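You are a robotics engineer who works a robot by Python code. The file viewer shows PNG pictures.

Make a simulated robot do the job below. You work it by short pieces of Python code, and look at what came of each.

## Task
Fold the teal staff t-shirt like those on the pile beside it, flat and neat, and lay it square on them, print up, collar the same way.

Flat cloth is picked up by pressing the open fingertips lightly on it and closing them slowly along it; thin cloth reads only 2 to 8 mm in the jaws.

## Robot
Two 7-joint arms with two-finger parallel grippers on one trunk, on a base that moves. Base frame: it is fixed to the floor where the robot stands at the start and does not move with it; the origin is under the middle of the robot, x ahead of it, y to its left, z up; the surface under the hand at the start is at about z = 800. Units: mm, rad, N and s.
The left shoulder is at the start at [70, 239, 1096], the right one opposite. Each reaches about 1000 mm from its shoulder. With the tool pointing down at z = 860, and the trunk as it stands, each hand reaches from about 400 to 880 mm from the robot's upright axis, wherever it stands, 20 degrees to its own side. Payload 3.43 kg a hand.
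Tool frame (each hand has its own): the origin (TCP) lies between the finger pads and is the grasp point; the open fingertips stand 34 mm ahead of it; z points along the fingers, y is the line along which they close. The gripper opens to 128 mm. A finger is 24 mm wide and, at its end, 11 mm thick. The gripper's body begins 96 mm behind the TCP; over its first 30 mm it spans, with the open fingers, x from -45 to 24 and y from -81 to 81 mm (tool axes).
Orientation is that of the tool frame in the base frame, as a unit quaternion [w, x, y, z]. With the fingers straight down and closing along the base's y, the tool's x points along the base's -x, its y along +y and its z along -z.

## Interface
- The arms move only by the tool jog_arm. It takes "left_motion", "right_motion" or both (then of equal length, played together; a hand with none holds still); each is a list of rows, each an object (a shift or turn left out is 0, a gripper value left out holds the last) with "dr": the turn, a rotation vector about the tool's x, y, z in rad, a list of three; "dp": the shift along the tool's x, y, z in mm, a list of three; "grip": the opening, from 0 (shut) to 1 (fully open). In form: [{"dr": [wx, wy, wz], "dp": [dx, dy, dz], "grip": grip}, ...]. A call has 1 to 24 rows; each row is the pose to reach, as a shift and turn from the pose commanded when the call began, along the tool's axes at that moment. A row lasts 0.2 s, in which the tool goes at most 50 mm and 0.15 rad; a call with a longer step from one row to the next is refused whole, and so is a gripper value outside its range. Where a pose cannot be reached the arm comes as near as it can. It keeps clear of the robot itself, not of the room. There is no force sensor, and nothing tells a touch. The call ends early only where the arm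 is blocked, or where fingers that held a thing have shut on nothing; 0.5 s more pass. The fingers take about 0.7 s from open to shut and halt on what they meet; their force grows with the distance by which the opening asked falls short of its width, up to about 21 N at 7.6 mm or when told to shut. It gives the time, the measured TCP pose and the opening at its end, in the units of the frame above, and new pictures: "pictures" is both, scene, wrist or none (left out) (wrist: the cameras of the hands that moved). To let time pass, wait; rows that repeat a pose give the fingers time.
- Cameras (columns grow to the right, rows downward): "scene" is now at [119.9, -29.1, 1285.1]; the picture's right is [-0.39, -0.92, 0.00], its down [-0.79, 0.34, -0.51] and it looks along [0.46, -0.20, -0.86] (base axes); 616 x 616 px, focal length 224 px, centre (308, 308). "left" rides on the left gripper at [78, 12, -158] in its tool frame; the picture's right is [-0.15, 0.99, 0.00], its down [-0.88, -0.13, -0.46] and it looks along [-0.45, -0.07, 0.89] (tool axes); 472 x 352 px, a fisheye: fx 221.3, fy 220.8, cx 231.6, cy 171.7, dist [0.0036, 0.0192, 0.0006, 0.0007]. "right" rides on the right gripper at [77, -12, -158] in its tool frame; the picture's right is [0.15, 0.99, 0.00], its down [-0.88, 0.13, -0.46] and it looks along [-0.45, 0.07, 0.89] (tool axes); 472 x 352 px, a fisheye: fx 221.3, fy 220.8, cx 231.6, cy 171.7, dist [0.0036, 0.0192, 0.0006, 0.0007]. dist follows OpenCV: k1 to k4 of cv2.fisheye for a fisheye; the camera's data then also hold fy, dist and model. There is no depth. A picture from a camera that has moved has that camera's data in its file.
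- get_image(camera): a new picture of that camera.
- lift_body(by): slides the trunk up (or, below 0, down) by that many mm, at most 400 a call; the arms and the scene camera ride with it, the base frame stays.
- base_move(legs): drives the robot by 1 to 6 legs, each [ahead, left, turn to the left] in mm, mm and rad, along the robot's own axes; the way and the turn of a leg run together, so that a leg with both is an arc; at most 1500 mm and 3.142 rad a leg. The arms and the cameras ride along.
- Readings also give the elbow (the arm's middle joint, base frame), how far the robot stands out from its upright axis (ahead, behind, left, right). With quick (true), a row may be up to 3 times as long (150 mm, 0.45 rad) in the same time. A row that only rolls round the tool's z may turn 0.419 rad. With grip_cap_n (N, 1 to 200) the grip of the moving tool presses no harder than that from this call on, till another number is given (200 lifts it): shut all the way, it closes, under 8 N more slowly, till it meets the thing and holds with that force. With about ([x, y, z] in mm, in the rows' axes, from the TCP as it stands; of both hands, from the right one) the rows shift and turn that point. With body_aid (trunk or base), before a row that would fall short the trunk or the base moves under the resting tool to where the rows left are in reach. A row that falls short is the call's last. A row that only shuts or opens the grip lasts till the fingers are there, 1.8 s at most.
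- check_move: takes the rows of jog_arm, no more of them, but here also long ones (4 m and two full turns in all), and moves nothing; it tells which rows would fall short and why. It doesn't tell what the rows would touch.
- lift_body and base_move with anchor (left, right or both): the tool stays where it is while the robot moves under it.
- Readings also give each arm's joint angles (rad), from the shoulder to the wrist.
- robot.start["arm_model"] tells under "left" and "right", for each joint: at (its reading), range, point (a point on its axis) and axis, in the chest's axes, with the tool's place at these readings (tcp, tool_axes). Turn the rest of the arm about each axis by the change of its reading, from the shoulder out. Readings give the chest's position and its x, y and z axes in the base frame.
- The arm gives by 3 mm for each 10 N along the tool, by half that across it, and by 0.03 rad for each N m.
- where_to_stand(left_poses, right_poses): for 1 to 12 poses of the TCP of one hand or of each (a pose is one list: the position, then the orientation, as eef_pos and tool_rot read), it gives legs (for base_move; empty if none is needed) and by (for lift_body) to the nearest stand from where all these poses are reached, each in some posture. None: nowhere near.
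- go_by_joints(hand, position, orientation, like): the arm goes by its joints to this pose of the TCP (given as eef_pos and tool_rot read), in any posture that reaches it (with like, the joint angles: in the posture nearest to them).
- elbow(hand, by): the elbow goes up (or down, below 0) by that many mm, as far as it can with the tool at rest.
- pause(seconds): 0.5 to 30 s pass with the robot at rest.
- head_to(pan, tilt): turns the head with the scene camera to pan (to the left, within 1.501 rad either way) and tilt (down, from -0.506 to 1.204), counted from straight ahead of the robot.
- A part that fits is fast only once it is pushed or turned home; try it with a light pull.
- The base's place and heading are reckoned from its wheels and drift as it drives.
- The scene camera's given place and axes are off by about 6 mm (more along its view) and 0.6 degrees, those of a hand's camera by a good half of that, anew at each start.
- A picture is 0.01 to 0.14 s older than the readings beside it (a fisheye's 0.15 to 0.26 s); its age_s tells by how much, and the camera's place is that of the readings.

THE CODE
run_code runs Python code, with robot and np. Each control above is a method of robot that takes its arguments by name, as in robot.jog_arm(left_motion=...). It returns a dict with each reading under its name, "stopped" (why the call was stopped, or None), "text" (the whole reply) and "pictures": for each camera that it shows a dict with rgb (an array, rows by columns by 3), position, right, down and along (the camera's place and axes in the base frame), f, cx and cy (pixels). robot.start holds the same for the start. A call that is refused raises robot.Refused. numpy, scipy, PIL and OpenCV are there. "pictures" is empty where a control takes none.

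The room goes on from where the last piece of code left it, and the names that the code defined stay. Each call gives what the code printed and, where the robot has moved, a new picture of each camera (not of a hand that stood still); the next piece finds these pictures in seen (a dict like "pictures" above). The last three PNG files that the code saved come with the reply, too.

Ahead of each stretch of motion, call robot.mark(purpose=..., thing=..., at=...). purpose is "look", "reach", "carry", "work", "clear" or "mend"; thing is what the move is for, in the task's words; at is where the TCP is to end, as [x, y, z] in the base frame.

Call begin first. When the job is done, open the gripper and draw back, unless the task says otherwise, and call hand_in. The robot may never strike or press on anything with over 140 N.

Request:
begin()

```text
The code runs in /workdir/runs/start0.
time_s: 0.0
left_eef_pos: [611.5, 90.3, 1033.8]
left_tool_rot: [-0.001, 0.0, 1.0, 0.0]
left_finger_gap: 128.0
left_joint angles: [1.892, 0.431, -1.578, 1.599, -1.276, 1.688, -1.958]
left_elbow: [452.0, 388.0, 1224.0]
right_eef_pos: [513.6, -364.6, 1051.0]
right_tool_rot: [0.0, -0.002, 1.0, -0.001]
right_finger_gap: 128.0
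right_joint angles: [2.196, 1.049, -1.852, 1.93, -1.197, 1.714, -2.281]
right_elbow: [270.0, -595.0, 1230.0]
trunk travel left (down, up): [-576.0, 364.0]
robot x, y, heading: [1.3, -0.1, -0.001]
stands out: [660.0, 300.0, 460.0, 680.0]
chest position: [4.4, -1.2, 1096.0]
chest axes: [[1.0, 0.0, -0.004], [0.0, 1.0, 0.0011], [0.004, -0.0011, 1.0]]
head pan, tilt: [-0.405, 1.037]
at 0 s; pictures: scene, right, left
```

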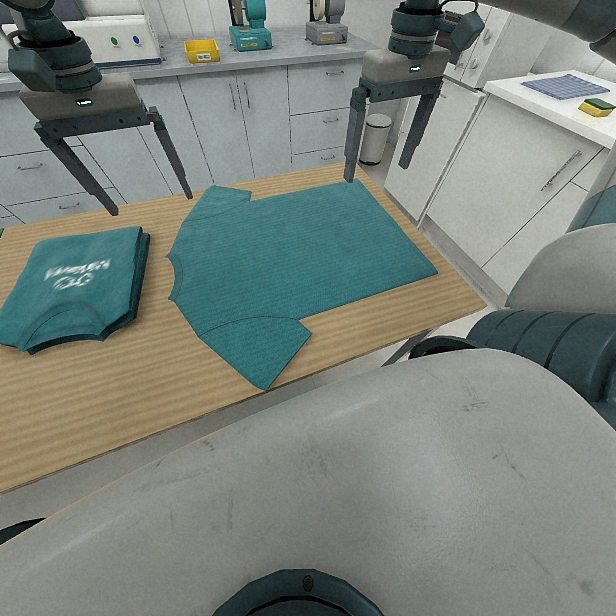

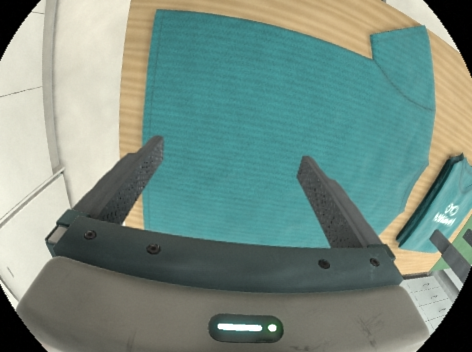

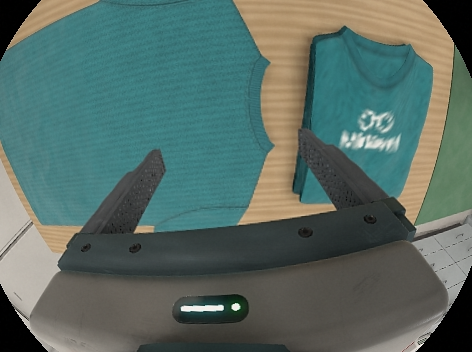

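```python
import numpy as np, cv2
from PIL import Image
S=robot.start
print(S.keys())
for k,v in S['pictures'].items():
    print(k,{a:(b if a!='rgb' else b.shape) for a,b in v.items()})
print(S['arm_model'])
def proj(c,P):
    P=np.asarray(P,float)
    d=P-np.array(c['position'])
    x=d@np.array(c['right']);y=d@np.array(c['down']);z=d@np.array(c['along'])
    if c.get('dist') is not None and 'fish' in str(c.get('model','')):
        r=np.hypot(x,y);th=np.arctan2(r,z);k=c['dist']
        td=th*(1+k[0]*th**2+k[1]*th**4+k[2]*th**6+k[3]*th**8)
        s=td/np.maximum(r,1e-9)
        return np.stack([c['f']*x*s+c['cx'],c.get('fy',c['f'])*y*s+c['cy']],-1)
    z=np.where(z>1,z,np.nan)
    return np.stack([c['f']*x/z+c['cx'],c['f']*y/z+c['cy']],-1)
def ray(c,u,v):
    a=(u-c['cx'])/c['f'];b=(v-c['cy'])/c.get('fy',c['f'])
    if c.get('dist') is not None and 'fish' in str(c.get('model','')):
        td=np.hypot(a,b);k=c['dist'];th=td
        for _ in range(20):
            th=td/(1+k[0]*th**2+k[1]*th**4+k[2]*th**6+k[3]*th**8)
        s=np.sin(th)/max(td,1e-9); d=np.array([a*s,b*s,np.cos(th)])
    else: d=np.array([a,b,1.])
    D=d[0]*np.array(c['right'])+d[1]*np.array(c['down'])+d[2]*np.array(c['along'])
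    return D/np.linalg.norm(D)
def hit(c,u,v,z=800):
    D=ray(c,u,v);p=np.array(c['position']);return p+D*(z-p[2])/D[2]
def ortho(c,z=800,xr=(200,1050),yr=(-750,550),s=1.0,grid=True):
    xs=np.arange(xr[1],xr[0],-1/s);ys=np.arange(yr[1],yr[0],-1/s)
    X,Y=np.meshgrid(xs,ys,indexing='ij')
    uv=proj(c,np.stack([X,Y,np.full_like(X,z)],-1)).astype(np.float32)
    uv=np.nan_to_num(uv,nan=-100)
    im=cv2.remap(np.ascontiguousarray(c['rgb']),uv[...,0],uv[...,1],cv2.INTER_CUBIC)
    if grid:
        ov=im.copy()
        for x in range(int(np.ceil(xr[0]/100)*100),xr[1],100):
            r=int((xr[1]-x)*s);cv2.line(ov,(0,r),(im.shape[1],r),(255,255,0),1);cv2.putText(im,str(x),(2,r-2),0,0.45,(255,0,0),1);cv2.putText(ov,str(x),(2,r-2),0,0.45,(255,0,0),1)
        for y in range(int(np.ceil(yr[0]/100)*100),yr[1],100):
            r=int((yr[1]-y)*s);cv2.line(ov,(r,0),(r,im.shape[0]),(255,255,0),1);cv2.putText(im,str(y),(r+2,12),0,0.45,(255,0,0),1);cv2.putText(ov,str(y),(r+2,12),0,0.45,(255,0,0),1)
        im=cv2.addWeighted(im,0.7,ov,0.3,0)
    return im
def save(im,n): Image.fromarray(im).save(n)
P0=S['pictures']
for k in P0: save(ortho(P0[k]),f'o_{k}.png')
```

```text
dict_keys(['stopped', 'text', 'time_s', 'left_eef_pos', 'left_tool_rot', 'left_finger_gap', 'left_joint angles', 'left_elbow', 'right_eef_pos', 'right_tool_rot', 'right_finger_gap', 'right_joint angles', 'right_elbow', 'trunk travel left (down, up)', 'robot x, y, heading', 'stands out', 'chest position', 'chest axes', 'head pan, tilt', 'pictures', 'arm_model'])
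scene {'position': array([ 119.9,  -29.1, 1285.1]), 'right': array([-3.942e-01, -9.190e-01,  6.000e-04]), 'down': array([-0.7928,  0.3397, -0.506 ]), 'along': array([ 0.4649, -0.1999, -0.8625]), 'f': 223.8, 'cx': 308.0, 'cy': 308.0, 'age_s': 0.024, 'rgb': (616, 616, 3)}
right {'position': array([ 436. , -376.4, 1208.8]), 'right': array([-0.1502,  0.9886, -0.0037]), 'down': array([0.8797, 0.1354, 0.456 ]), 'along': array([ 0.4513,  0.0652, -0.89  ]), 'f': 221.3, 'cx': 231.6, 'cy': 171.7, 'fy': 220.8, 'dist': array([0.0036, 0.0192, 0.0006, 0.0007]), 'model': 'fisheye', 'age_s': 0.246, 'rgb': (352, 472, 3)}
left {'position': array([ 534. ,  100.9, 1191.5]), 'right': array([ 0.1466,  0.9892, -0.001 ]), 'down': array([ 0.8805, -0.13  ,  0.4559]), 'along': array([ 0.4508, -0.0677, -0.89  ]), 'f': 221.3, 'cx': 231.6, 'cy': 171.7, 'fy': 220.8, 'dist': array([0.0036, 0.0192, 0.0006, 0.0007]), 'model': 'fisheye', 'age_s': 0.178, 'rgb': (352, 472, 3)}
{'left': {'at': [1.89246, 0.43022, -1.57778, 1.59855, -1.27601, 1.68686, -1.95756], 'range': [[-1.15192, 2.96706], [-0.40143, 2.56563], [-2.56563, 2.56563], [0.03491, 2.51327], [-2.86234, 2.86234], [-2.00713, 2.00713], [-3.00197, 3.00197]], 'point': [[65.6, 164.5, 0.4], [65.6, 240.6, 0.4], [176.2, 294.3, 37.7], [447.4, 389.8, 129.0], [516.1, 303.5, 151.4], [601.5, 92.9, 178.9], [601.9, 92.9, 123.9]], 'axis': [[0.0, -1.0, 0.0011], [-0.32, 0.001, 0.9474], [-0.861, -0.4174, -0.2904], [0.3173, 0.0053, -0.9483], [-0.3733, 0.9199, -0.1198], [0.9263, 0.3766, 0.0057], [-0.0068, 0.0015, 1.0]], 'slides': [False, False, False, False, False, False, False], 'tcp': [603.1, 92.6, -57.1], 'tool_axes': [[-1.0, 0.0006, -0.0068], [0.0006, 1.0, -0.0015], [0.0068, -0.0015, -1.0]]}, 'right': {'at': [2.19528, 1.04947, -1.85162, 1.93068, -1.19799, 1.71444, -2.28062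], 'range': [[-1.15192, 2.96706], [-0.40143, 2.56563], [-2.56563, 2.56563], [0.03491, 2.51327], [-2.86234, 2.86234], [-2.00713, 2.00713], [-3.00197, 3.00197]], 'point': [[65.6, -162.1, 0.8], [65.6, -238.3, 0.9], [117.4, -349.7, 38.6], [265.5, -594.0, 135.4], [356.5, -533.8, 163.0], [503.3, -361.3, 196.2], [503.7, -361.6, 141.2]], 'axis': [[0.0, -1.0, 0.0011], [0.588, -0.0009, -0.8089], [0.4029, -0.8668, 0.2938], [-0.3707, 0.139, 0.9183], [0.6414, 0.7534, 0.1448], [-0.7606, 0.6491, -0.0086], [0.0076, -0.0042, -1.0]], 'slides': [False, False, False, False, False, False, False], 'tcp': [505.1, -362.3, -39.8], 'tool_axes': [[-1.0, -0.0035, -0.0076], [-0.0034, 1.0, -0.0043], [0.0076, -0.0042, -1.0]]}}
at 0 s; pictures: o_scene.png, o_right.png, o_left.png
```

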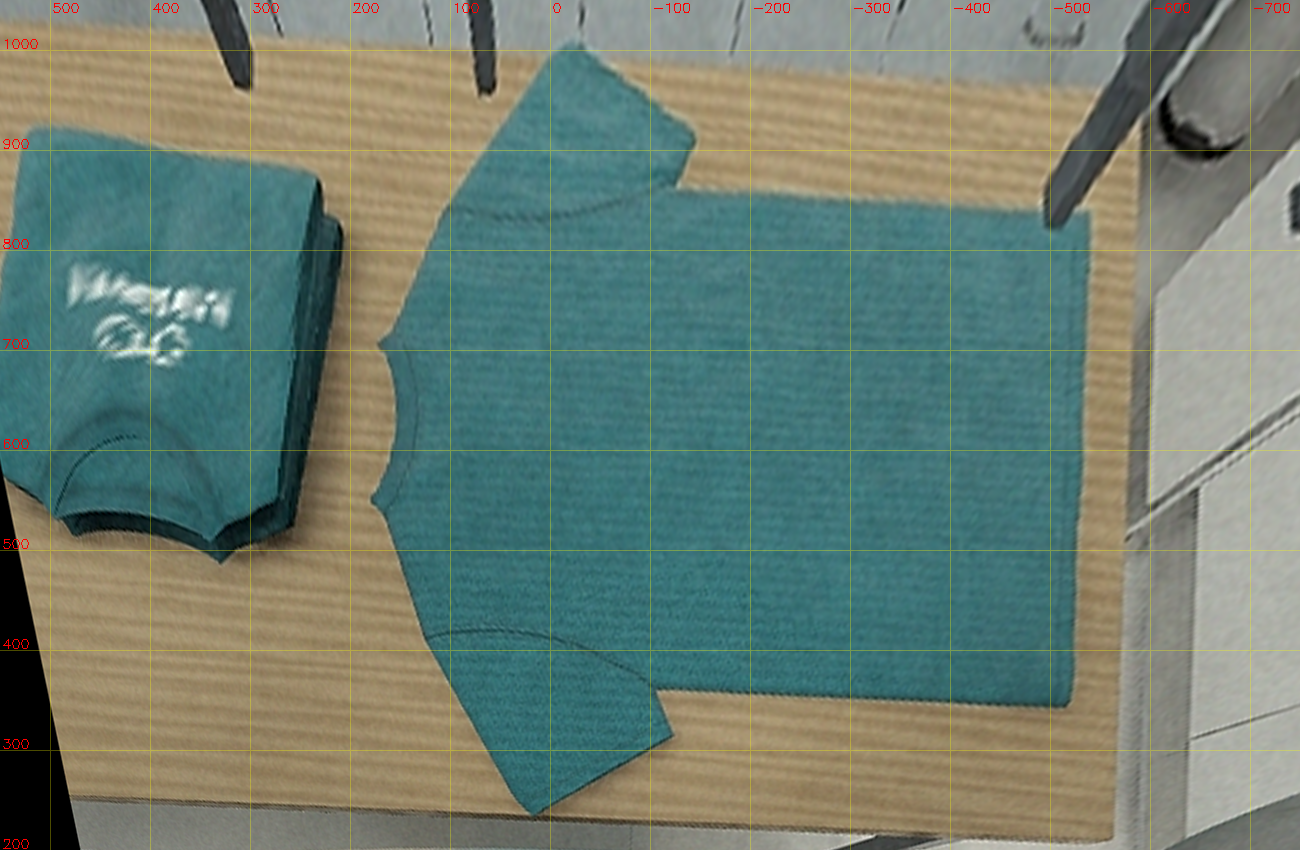

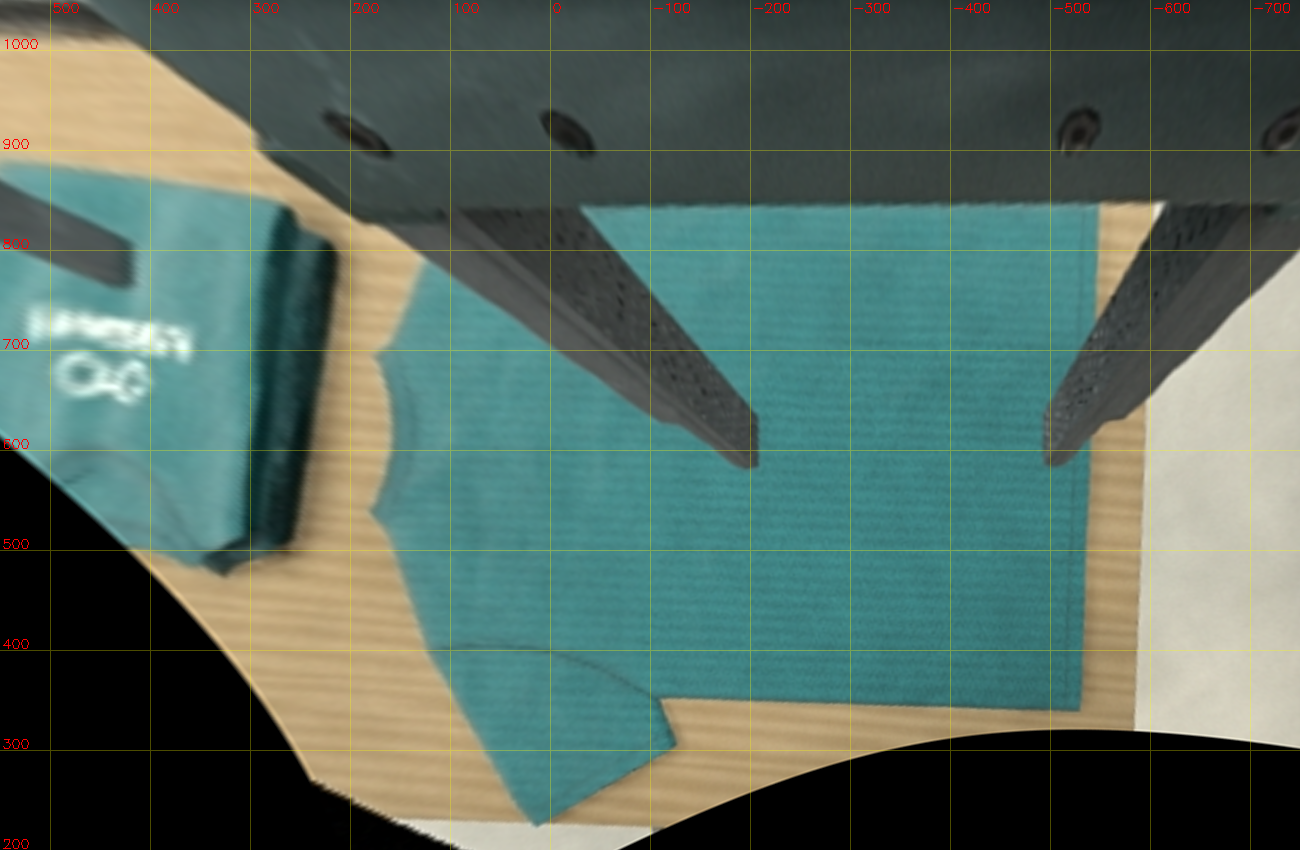

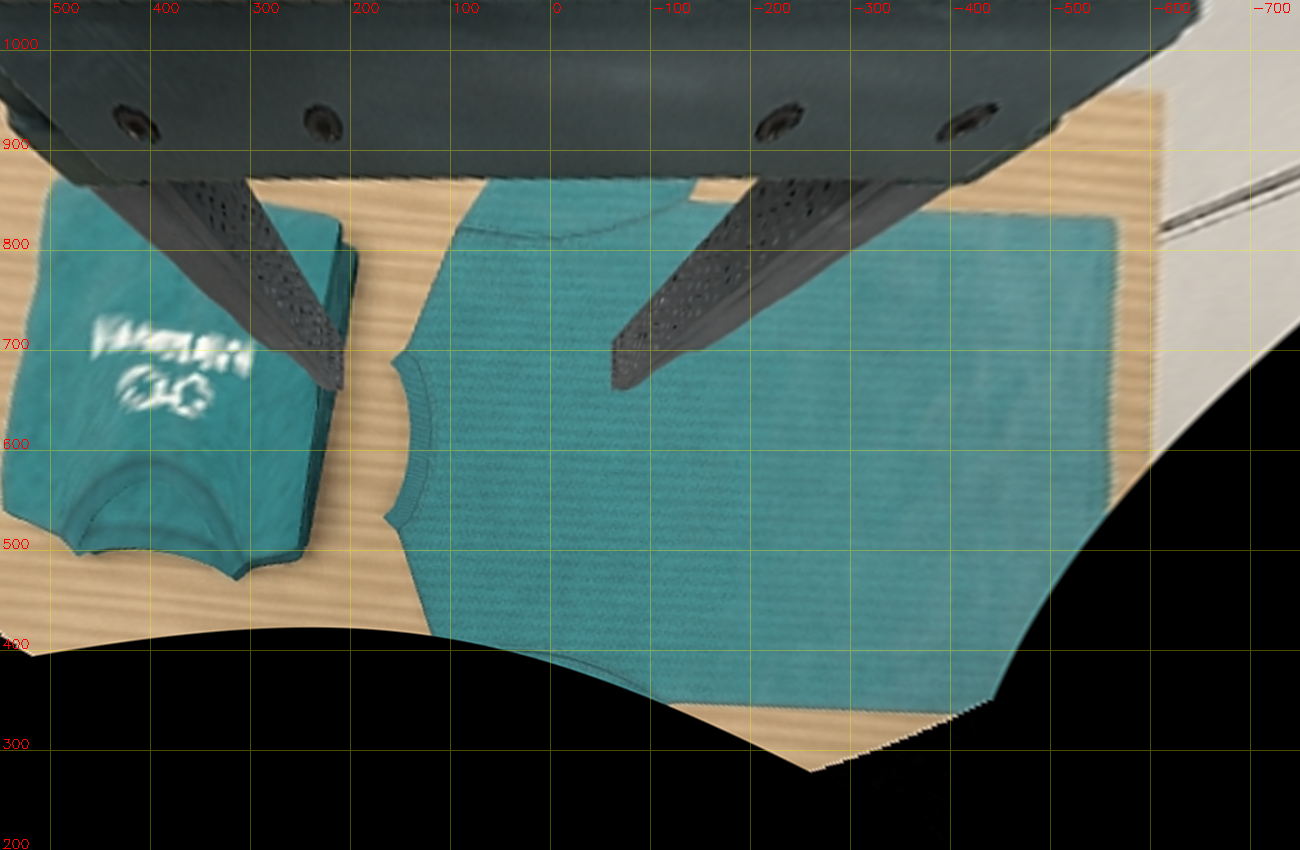

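```python
def crop(c,box,s=4):
    u0,v0,u1,v1=box
    return cv2.resize(c['rgb'][v0:v1,u0:u1],None,fx=s,fy=s,interpolation=cv2.INTER_CUBIC)
def avgimg(cam,n=6):
    ims=[];c=None
    for i in range(n):
        r=robot.get_image(camera=cam);c=r['pictures'][cam];ims.append(c['rgb'].astype(np.float32))
    c=dict(c);c['rgb']=np.clip(np.mean(ims,0),0,255).astype(np.uint8);return c
A0={k:avgimg(k) for k in ['scene','left','right']}
def gam(im,g=0.6): return (255*(im/255.)**g).astype(np.uint8)
save(gam(crop(A0['scene'],(0,200,200,380),6)),'a.png')
save(gam(crop(A0['left'],(270,10,460,230),5)),'b.png')
save(gam(crop(A0['right'],(372,130,472,280),7)),'c.png')
```

```text
at 0 s; pictures: a.png, b.png, c.png
```

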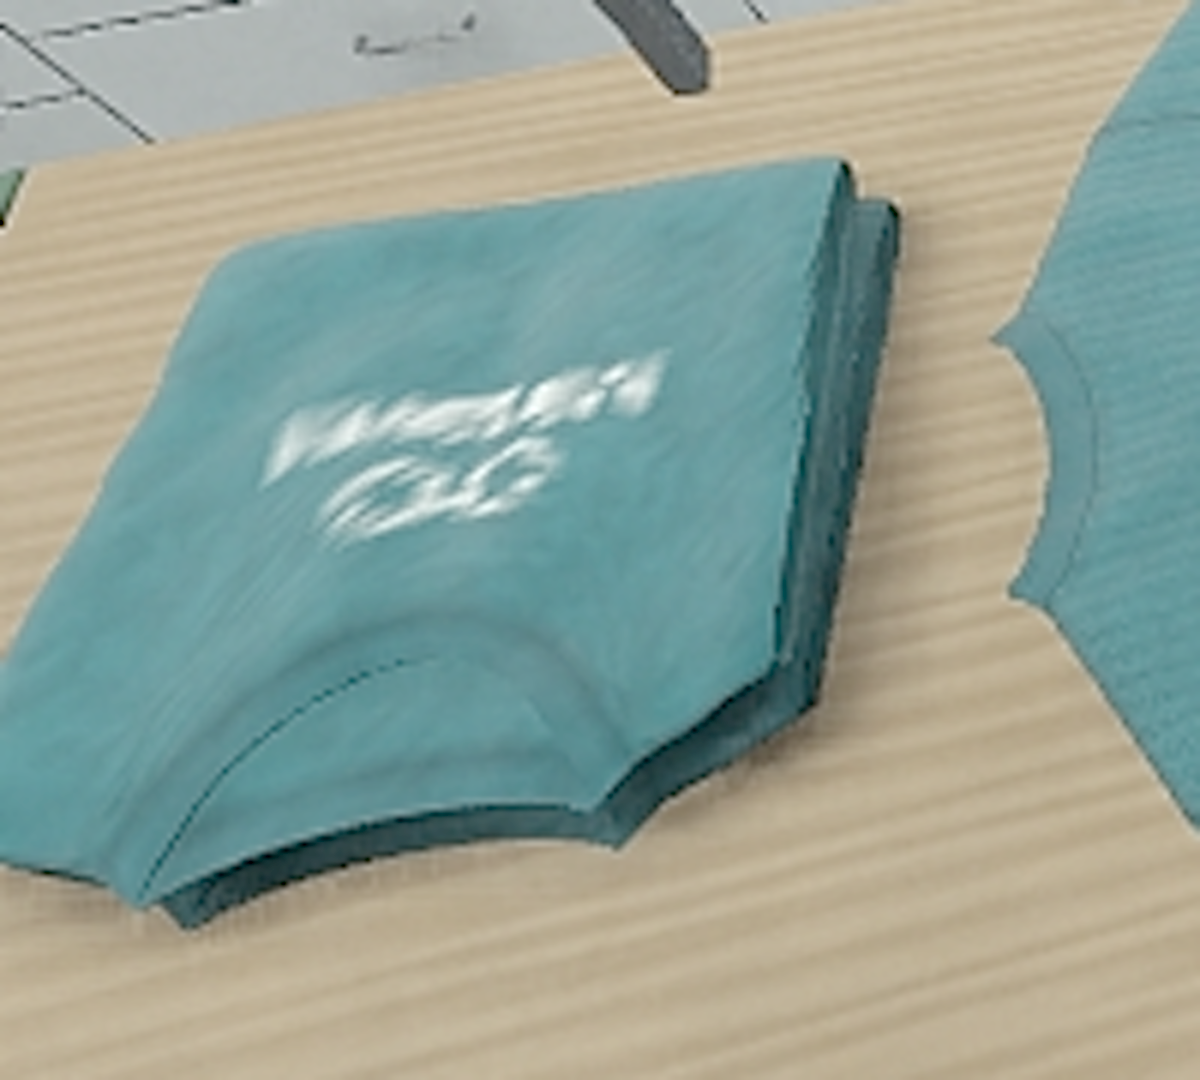

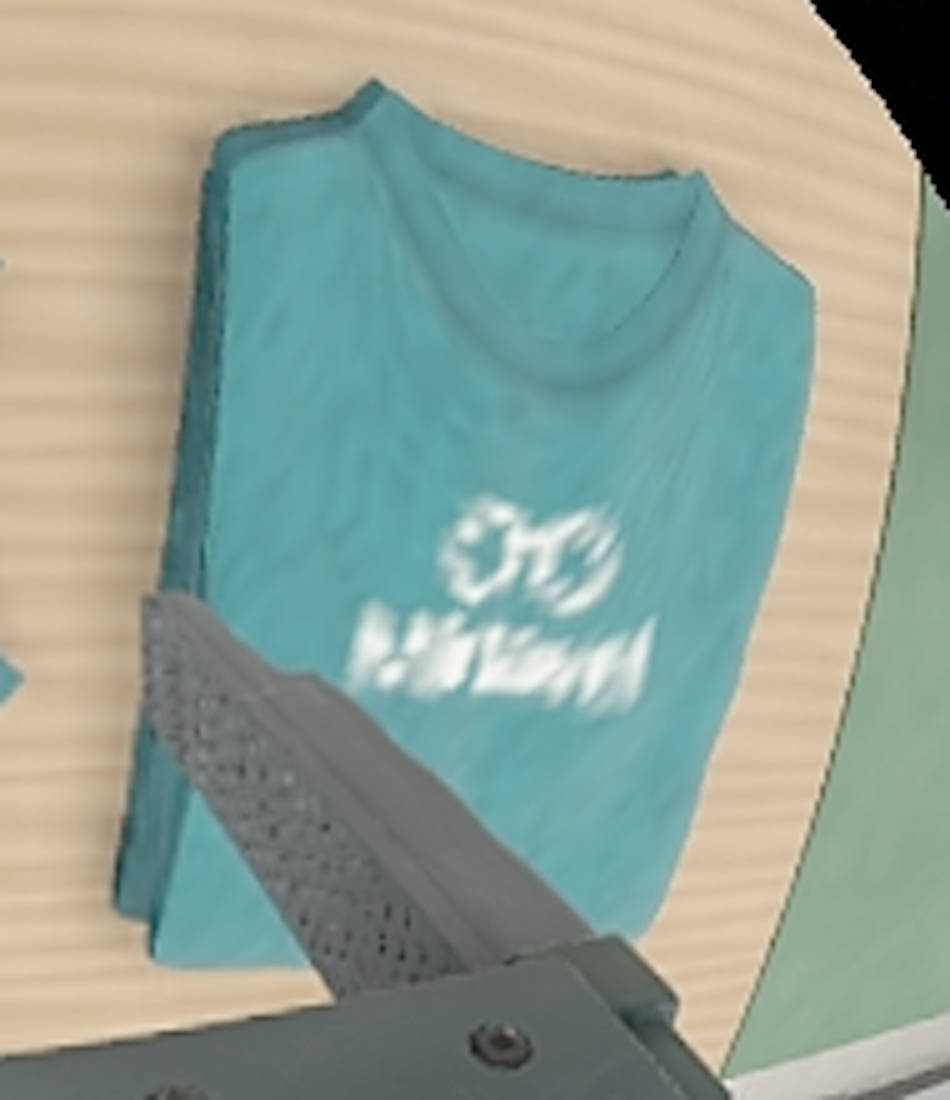

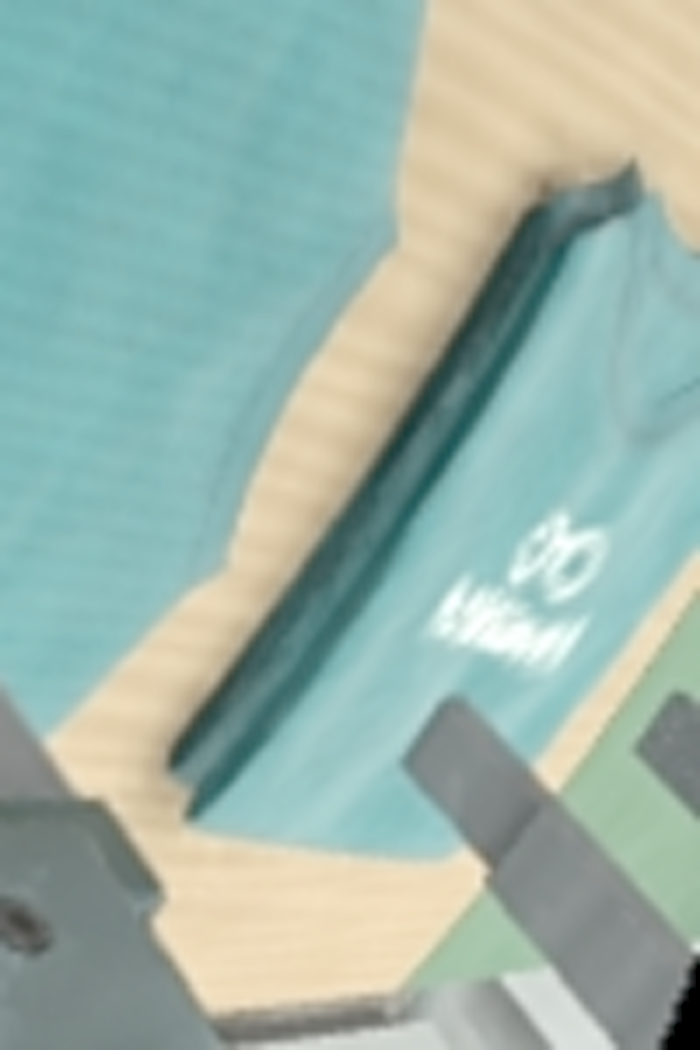

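```python
from scipy.optimize import least_squares
from scipy.spatial.transform import Rotation as R
def o2w(px,py): return np.array([1050-py,550-px,800.])
obs={ # ortho px
 'colF':dict(scene=(378,344),right=(374,356),left=(390,363)),
 'colN':dict(scene=(371,500),right=(371,512),left=(384,517)),
 'hemN':dict(scene=(1070,707),right=(1080,711)),
 'hemF':dict(scene=(1090,211),left=(1117,218)),
 'pitN':dict(scene=(657,689),right=(660,698)),
 'slvN_in':dict(scene=(674,736),right=(677,745)),
 'slvN_tip':dict(scene=(533,816),right=(537,827)),
 'pitF':dict(scene=(677,189),left=(690,200)),
 'shF':dict(scene=(444,211),left=(457,228)),
 'shN':dict(scene=(426,638),right=(428,649)),
}
ob={n:{k:proj(P0[k],o2w(*p)) for k,p in d.items()} for n,d in obs.items()}
def cs(X,Y,u0,v0,s): return np.array([u0+(X+.5)/s-.5,v0+(Y+.5)/s-.5])
sc=lambda X,Y:cs(X,Y,0,200,6); lf=lambda X,Y:cs(X,Y,270,10,5); rt=lambda X,Y:cs(X,Y,372,130,7)
pile={'colR':dict(scene=sc(597,808),left=lf(378,100),right=rt(650,195)),
 'colL':dict(scene=sc(138,908),left=lf(700,170)),
 'shR':dict(scene=sc(775,660),left=lf(232,168),right=rt(575,238)),
 'farR':dict(scene=sc(838,156),left=lf(155,962),right=rt(188,823)),
 'farL':dict(scene=sc(225,250),right=rt(460,858)),
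 'logo':dict(scene=sc(445,490),left=lf(530,552),right=rt(560,555)),
 'neck':dict(scene=sc(410,620),left=lf(570,388)),
 'lowFarR':dict(scene=sc(893,200),left=lf(120,910),right=rt(172,768)),
 'lowcolR':dict(scene=sc(620,850),left=lf(374,78),right=rt(635,160)),
}
cams=['scene','left','right']
def adj(c,p):
    c=dict(c);Rm=R.from_rotvec(p[3:]).as_matrix()
    c['position']=np.array(c['position'])+p[:3]
    for a in('right','down','along'):c[a]=Rm@np.array(c[a])
    return c
n1=list(ob);n2=list(pile)
def res(x):
    C={k:adj(P0[k],x[6*i:6*i+6]) for i,k in enumerate(cams)};z=x[18];r=[]
    for i,k in enumerate(cams):
        f=1 if k=='scene' else .55
        r+=list(x[6*i:6*i+3]/(4*f))+list(x[6*i+3:6*i+6]/(0.008*f))
    j=19
    for n in n1:
        for k,uv in ob[n].items(): r+=list((proj(C[k],[x[j],x[j+1],z])-uv)/0.6)
        j+=2
    for n in n2:
        for k,uv in pile[n].items(): r+=list((proj(C[k],x[j:j+3])-uv)/1.2)
        j+=3
    return np.array(r)
x0=[0]*18+[805]
for n in n1:x0+=list(o2w(*obs[n]['scene'])[:2])
for n in n2:x0+=list(hit(P0['scene'],*pile[n]['scene'],840))
s=least_squares(res,np.array(x0,float),x_scale='jac');x=s.x
np.set_printoptions(precision=3,suppress=True,linewidth=160)
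cov=np.linalg.inv(s.jac.T@s.jac)
print(s.cost,x[:18].reshape(3,6),x[18],np.sqrt(cov[18,18]))
j=19
for n in n1: print(n,x[j:j+2].round(1));j+=2
for n in n2: print(n,x[j:j+3].round(1));j+=3
CB={k:adj(A0[k],x[6*i:6*i+6]) for i,k in enumerate(cams)}
save(ortho(CB['scene'],x[18]),'a.png')
```

```text
9.076152802834454 [[-3.274 -4.247  0.755 -0.011  0.003  0.002]
 [ 1.513 -0.092  0.111  0.004 -0.001  0.002]
 [-0.523  1.377 -0.34  -0.001  0.004 -0.003]] 809.1300081234846 3.550846067077347
colF [685.8 160.1]
colN [534.8 165.9]
hemN [ 338.6 -525.3]
hemF [ 826.6 -543.2]
pitN [ 352.6 -114.6]
slvN_in [ 306.6 -131.2]
slvN_tip [226.9   6.7]
pitF [ 844.1 -132.3]
shF [817.3  95.1]
shN [400.9 111.9]
colR [481.9 306.4 824.2]
colL [498.3 451.1 827.1]
shR [508.6 238.4 840.8]
farR [804.2 203.6 838.2]
farL [837.1 460.9 842.7]
logo [645.2 355.9 842.6]
neck [584.8 369.1 838.9]
lowFarR [788.  192.1 820. ]
lowcolR [472.3 311.9 808. ]
at 0 s; pictures: a.png
```

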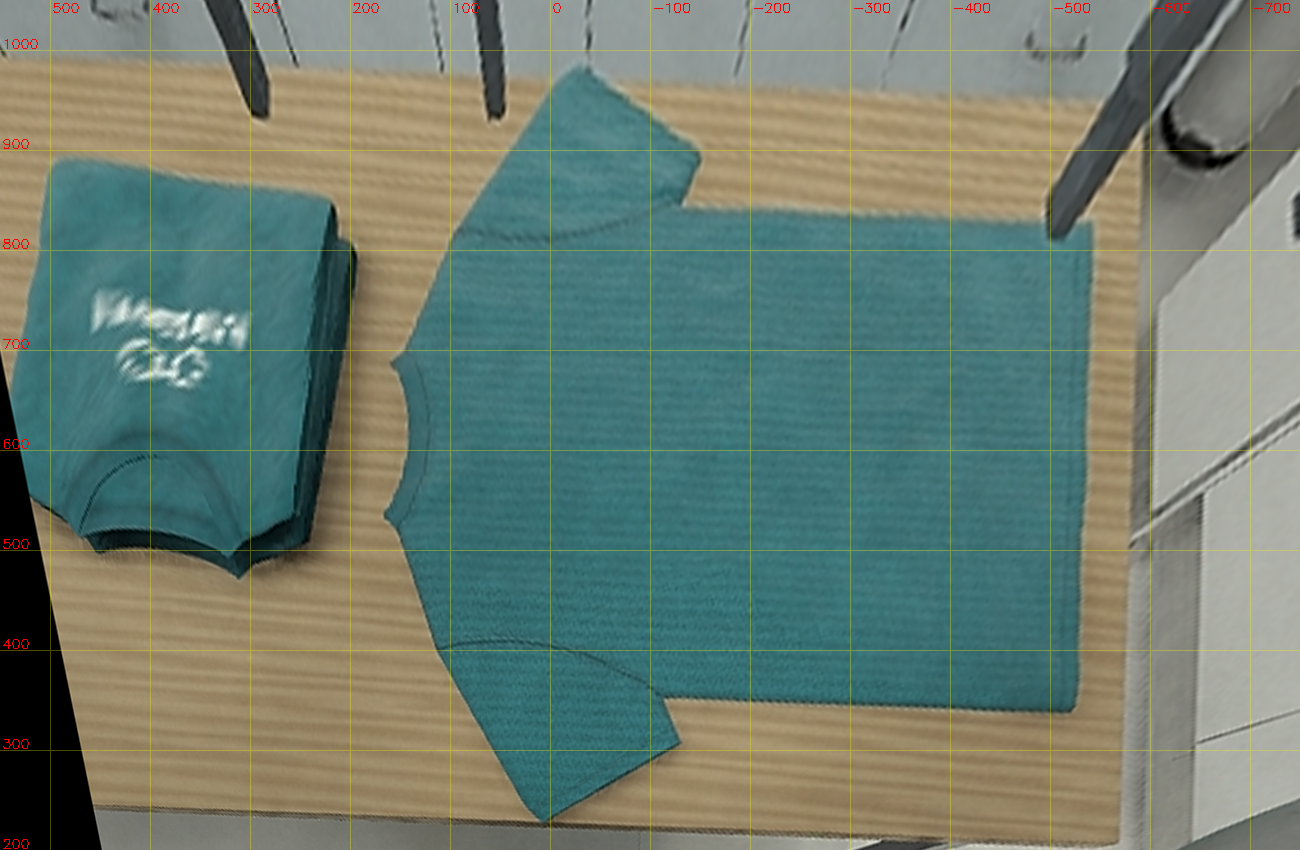

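```python
AM=S['arm_model']
def q2R(q): return R.from_quat([q[1],q[2],q[3],q[0]])
def R2q(r):
    q=r.as_quat();return [float(q[3]),float(q[0]),float(q[1]),float(q[2])]
DOWN=q2R([0,0,1,0])
def ori(yaw,tx=0,ty=0):  # yaw deg about base z from start pose; tilts about tool x / y
    return R.from_euler('z',yaw,degrees=True)*DOWN*R.from_euler('xy',[tx,ty],degrees=True)
def fk(h,q):
    m=AM[h];Rr=np.eye(3);t=np.zeros(3);pts=[]
    for i in range(7):
        p=np.array(m['point'][i]);a=np.array(m['axis'][i]);a=a/np.linalg.norm(a)
        pts.append(Rr@p+t)
        Ri=R.from_rotvec(a*(q[i]-m['at'][i])).as_matrix()
        t=t+Rr@(p-Ri@p);Rr=Rr@Ri
    return Rr@np.array(m['tcp'])+t,Rr@np.array(m['tool_axes']).T,np.array(pts)
def ik(h,p,r,q0,chest):
    rg=np.array(AM[h]['range']);q0=np.clip(q0,rg[:,0]+1e-3,rg[:,1]-1e-3)
    def f(q):
        P,Rm,_=fk(h,q)
        return np.r_[P+chest-p,300*R.from_matrix(Rm@r.as_matrix().T).as_rotvec(),2*(q-q0)]
    s=least_squares(f,q0,bounds=(rg[:,0],rg[:,1]));return s.x,np.linalg.norm(s.fun[:6])
O=np.array([582.6,-534.2]);a_=np.array([0.0385,0.9993]);b_=np.array([0.9993,-0.0385])
def W(s,t,z=840): return np.r_[O+s*a_+t*b_,z]
for yaw in (90,-90):
  for h in('left','right'):
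    q,e=ik(h,np.array([500,239 if h=='left' else -239,840.]),ori(yaw),np.array(S[h+'_joint angles']),np.array([4.4,-1.2,1096]));print(h,yaw,q,e)
def pose(p,r): return [float(v) for v in p]+R2q(r)
for yl,yr in((-90,90),(90,-90)):
    r=robot.where_to_stand(left_poses=[pose(W(490,-320),ori(yl)),pose(W(490,-135,1020),ori(yl)),pose(W(490,100),ori(yl))],right_poses=[pose(W(30,-215),ori(yr)),pose(W(30,-20),ori(yr))]);print(r['text'])
    r=robot.where_to_stand(left_poses=[pose(W(490,325),ori(yl)),pose(W(490,135,1020),ori(yl)),pose(W(490,-100),ori(yl))],right_poses=[pose(W(30,215),ori(yr)),pose(W(30,20),ori(yr))]);print(r['text'])
for h in ('left','right'):
    P,Rm,pts=fk(h,AM[h]['at']);print(np.linalg.norm(np.diff(np.r_[pts,[P]],axis=0),axis=1),np.linalg.norm(pts[3]-pts[1]),np.linalg.norm(pts[5]-pts[3]))
```

```text
left 90 [ 1.634  0.878 -1.719  2.145 -1.587  1.468 -0.306] 0.04428348737384515
right 90 [ 2.204  0.531 -2.566  2.319 -1.733  0.801 -3.002] 60.852605952964915
left -90 [ 2.205  0.53  -2.566  2.319 -1.732  0.803 -3.002] 61.05111118421535
right -90 [ 1.811  0.846 -1.953  2.145 -1.54   1.317 -0.306] 0.05252282427255951
legs: [[75.0, 75.0, 0.0], [0.0, 0.0, -0.262]]
by: 0.0
legs: [[225.0, -75.0, 0.0]]
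by: 100.0
legs: [[75.0, 75.0, 0.0], [0.0, 0.0, -0.262]]
by: 0.0
legs: [[225.0, -75.0, 0.0]]
by: 100.0
[ 76.1   128.481 301.671 112.557 228.914  55.001 181.004] 429.6159214926746 338.21062963780423
[ 76.2   128.509 301.639 112.547 228.93   55.002 181.007] 429.61930822531707 338.2229590078119
at 0 s; pictures: scene
```

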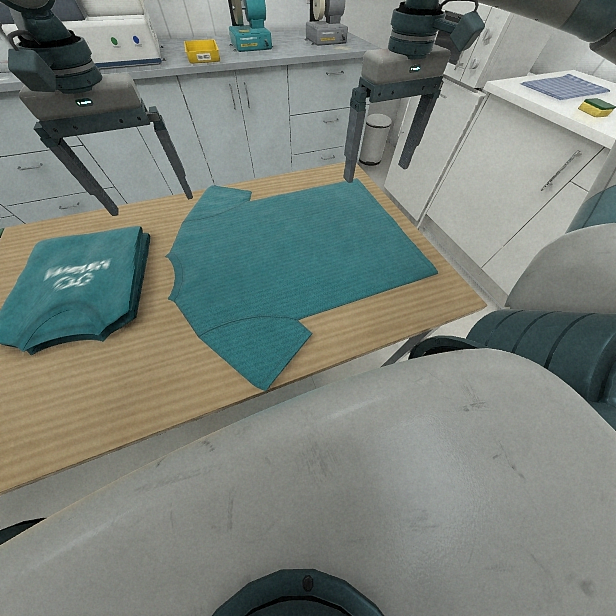

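```python
st={'last':S}
def cur(h): r=st['last'];return np.array(r[h+'_eef_pos'],float),q2R(r[h+'_tool_rot'])
def rows_from(p0,r0,wps):
    out=[]
    for w in wps:
        p,r=w[0],w[1];d={'dp':[float(v) for v in r0.inv().apply(np.array(p)-p0)],'dr':[float(v) for v in (r0.inv()*r).as_rotvec()]}
        if len(w)>2 and w[2] is not None:d['grip']=float(w[2])
        out.append(d)
    return out
def chk(L=None,Rr=None,base=(0,0,0)):
    kw={};b=np.array(base,float)
    if L: kw['left_motion']=rows_from(*cur('left'),[(w[0]-b,w[1]) for w in L])
    if Rr: kw['right_motion']=rows_from(*cur('right'),[(w[0]-b,w[1]) for w in Rr])
    return robot.check_move(**kw)['text']
oL,oR=ori(88),ori(-92)
for bx in(-60,-100,-140):
    print(bx,chk([(W(490,-320,950),oL),(W(490,-320),oL),(W(490,-135,1020),oL),(W(490,90),oL)],[(W(30,-215,950),oR),(W(30,-215),oR),(W(30,-135,920),oR),(W(30,-10),oR)],(bx,-250,0)))
for bx in(30,60,90,120):
    print(bx,chk([(W(490,320,900),oL),(W(490,320),oL),(W(490,280,950),oL),(W(490,135,1020),oL),(W(490,-90),oL)],[(W(30,215,950),oR),(W(30,215),oR),(W(30,190,900),oR),(W(30,135,920),oR),(W(30,10),oR)],(bx,-250,0)))
```

```text
-60 left hand would fall short: row 1, 2, 3 (row 1: joint 4 at its end (1 is at the shoulder); short by 27.0 mm and 0.122 rad; another posture of the arm reaches the last pose; with body_aid the robot looks for a place from which the rows are in reach)
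-100 every row is in reach
-140 every row is in reach
30 left hand would fall short: row 1, 2, 3 (row 1: the arm is stretched; short by 68.0 mm and 0.314 rad; another posture of the arm reaches the last pose; with body_aid the robot looks for a place from which the rows are in reach)
60 left hand would fall short: row 1, 2, 3 (row 1: the arm is stretched; short by 31.0 mm and 0.157 rad; another posture of the arm reaches the last pose; with body_aid the robot looks for a place from which the rows are in reach)
90 every row is in reach
120 every row is in reach
at 0 s; pictures: scene
```

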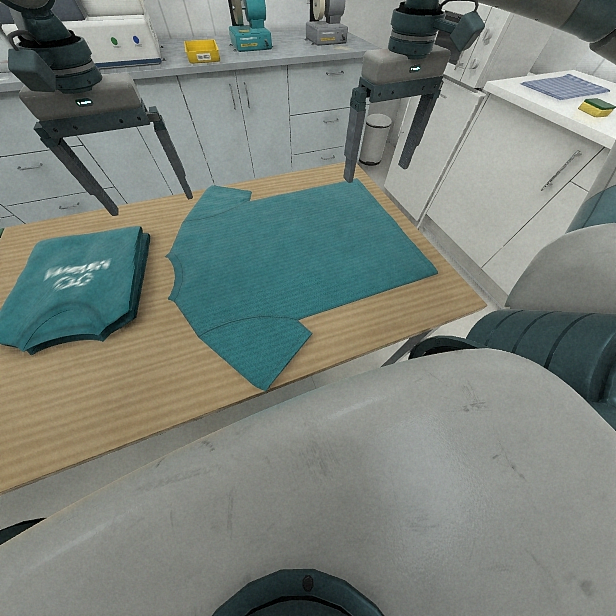

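```python
print(chk([(W(490,-320,950),oL),(W(490,-320),oL),(W(490,-135,1020),oL),(W(490,90),oL)],[(W(30,-215,950),oR),(W(30,-215),oR),(W(30,-135,920),oR),(W(30,-10),oR)],(-120,-170,0)))
robot.mark(purpose="reach",thing="teal staff t-shirt, near sleeve and hem corner",at=[float(v) for v in W(490,-320)])
r=robot.base_move(legs=[[-120,-170,0]]);st['last']=r;print(r['text'])
XB=x.copy()
REF={k:np.array([P0[k]['right'],P0[k]['down'],P0[k]['along']]).T for k in cams}
CAL={k:(REF[k].T@XB[6*i:6*i+3],REF[k].T@XB[6*i+3:6*i+6]) for i,k in enumerate(cams)}
def cal(c,k):
    M=np.array([c['right'],c['down'],c['along']]).T
    return adj(c,np.r_[M@CAL[k][0],M@CAL[k][1]])
def snap(k,n=4): return cal(avgimg(k,n),k)
A1raw={k:avgimg(k,4) for k in cams};A1={k:cal(A1raw[k],k) for k in cams}
save(ortho(A1['scene'],809),'a.png');save(ortho(A1['left'],809),'b.png');save(ortho(A1['right'],809),'c.png')
```

```text
every row is in reach
time_s: 2.1
left_eef_pos: [493.8, -85.0, 1034.6]
left_tool_rot: [-0.001, -0.001, 1.0, 0.002]
left_finger_gap: 128.0
left_joint angles: [1.894, 0.429, -1.578, 1.599, -1.276, 1.688, -1.958]
left_elbow: [335.0, 213.0, 1224.0]
right_eef_pos: [396.9, -540.3, 1050.8]
right_tool_rot: [0.0, -0.003, 1.0, 0.0]
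right_finger_gap: 128.0
right_joint angles: [2.194, 1.051, -1.852, 1.93, -1.197, 1.714, -2.281]
right_elbow: [155.0, -771.0, 1229.0]
trunk travel left (down, up): [-577.0, 363.0]
robot x, y, heading: [-115.5, -178.0, 0.002]
stands out: [660.0, 300.0, 460.0, 680.0]
chest position: [-113.0, -177.9, 1096.0]
chest axes: [[1.0, 0.0024, -0.0034], [-0.0024, 1.0, 0.0019], [0.0034, -0.0019, 1.0]]
head pan, tilt: [-0.405, 1.037]
at 2 s; pictures: scene, right, left, a.png, b.png, c.png
```

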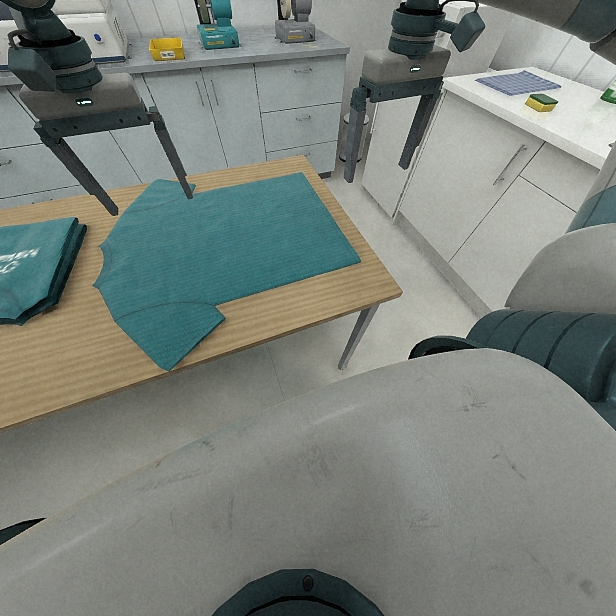

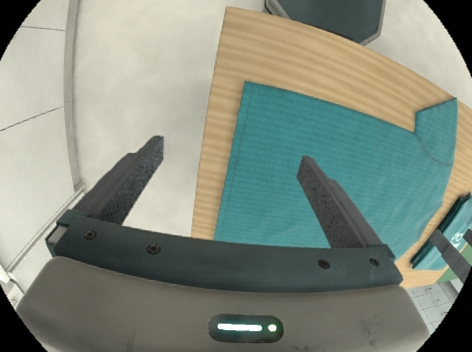

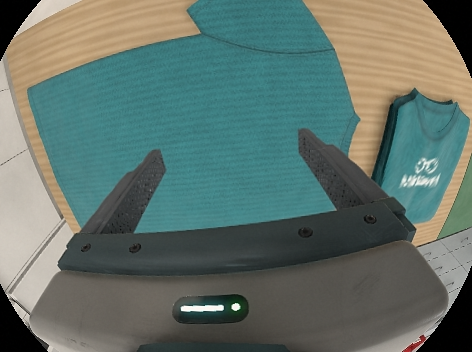

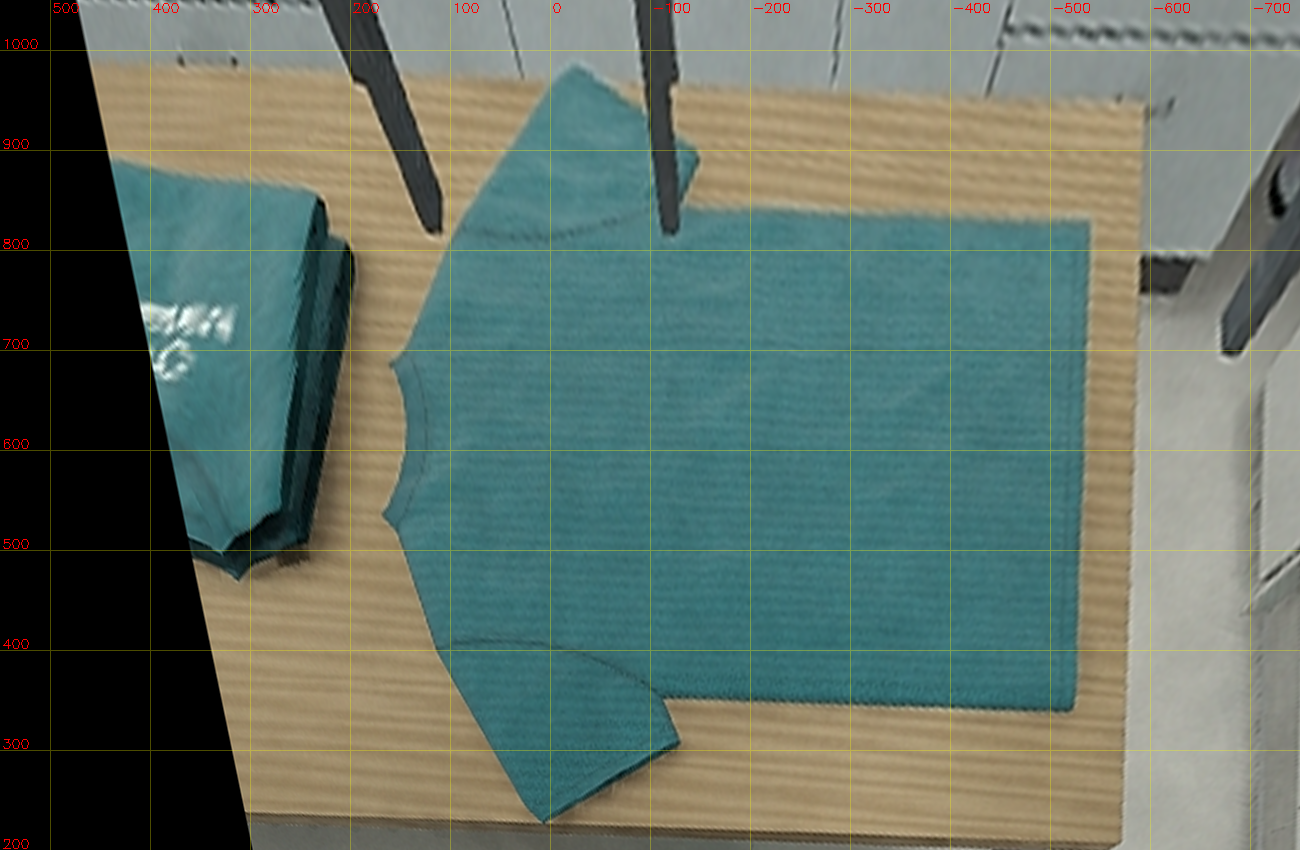

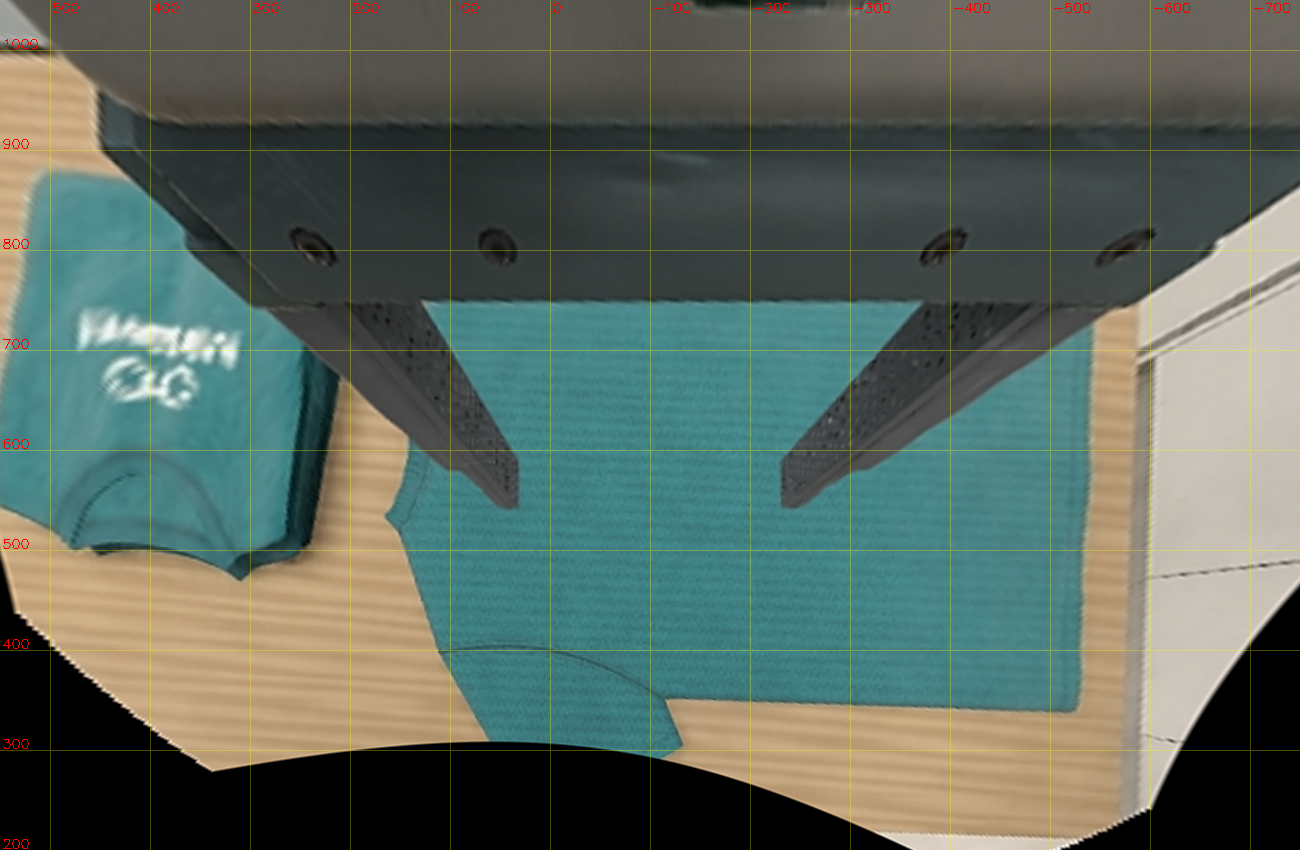

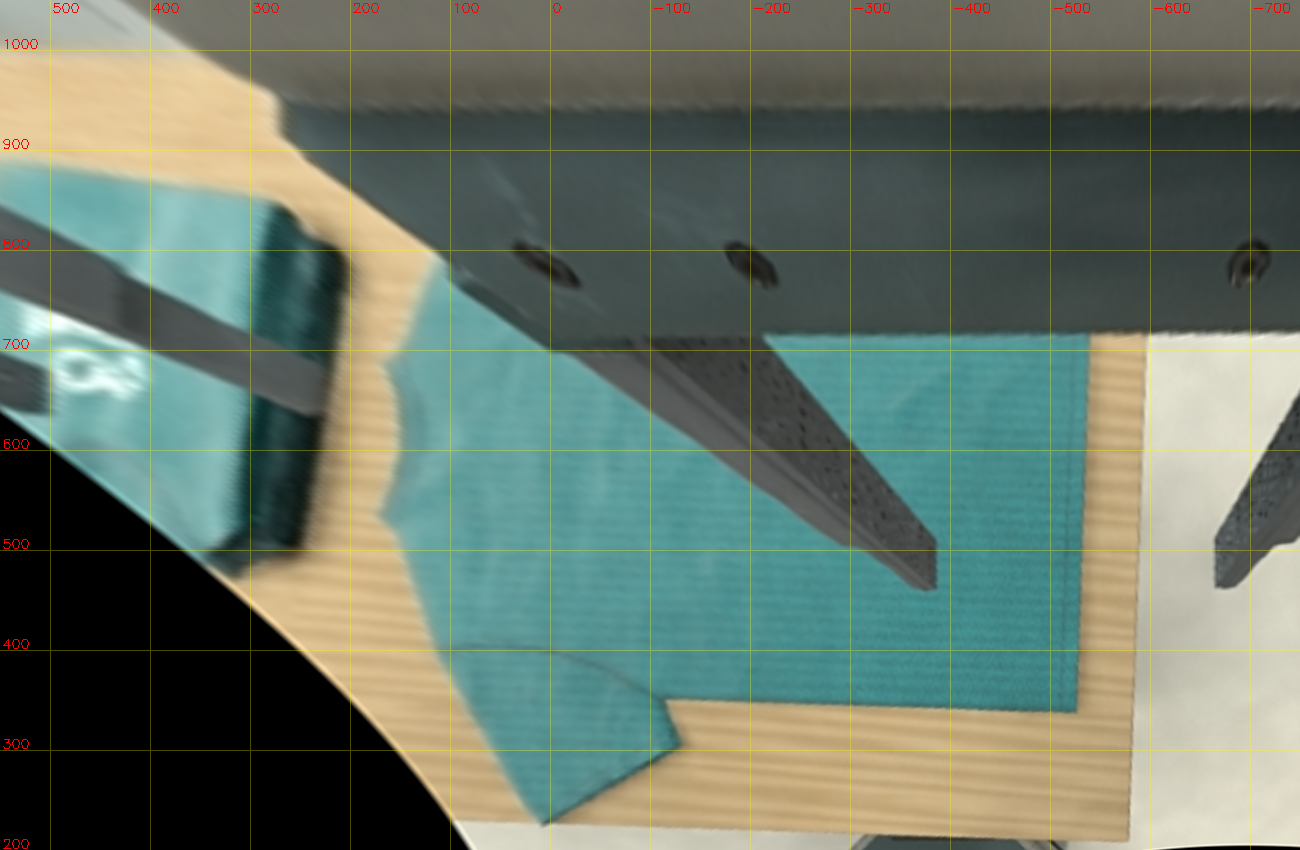

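```python
save(gam(crop(A1['scene'],(80,250,260,390),6)),'a.png')
save(gam(crop(A1['right'],(210,0,472,180),5)),'b.png')
print('leg foot',hit(A1['scene'],341,368,0))
for z in(200,300,400,500):print(z,[hit(A1['right'],u,v,z).round() for u,v in((265,5),(272,13),(362,43),(381,35),(386,2))])
```

```text
leg foot [ 248.985 -536.809    0.   ]
200 [array([   8., -455.,  200.]), array([  38., -419.,  200.]), array([ 50.,  35., 200.]), array([-31., 136., 200.]), array([-215.,  133.,  200.])]
300 [array([  38., -464.,  300.]), array([  66., -432.,  300.]), array([ 76., -23., 300.]), array([  4.,  68., 300.]), array([-162.,   66.,  300.])]
400 [array([  69., -474.,  400.]), array([  94., -445.,  400.]), array([103., -81., 400.]), array([ 38.,  -0., 400.]), array([-109.,   -2.,  400.])]
500 [array([ 100., -483.,  500.]), array([ 122., -458.,  500.]), array([ 130., -139.,  500.]), array([ 73., -68., 500.]), array([-56., -70., 500.])]
at 2 s; pictures: a.png, b.png
```

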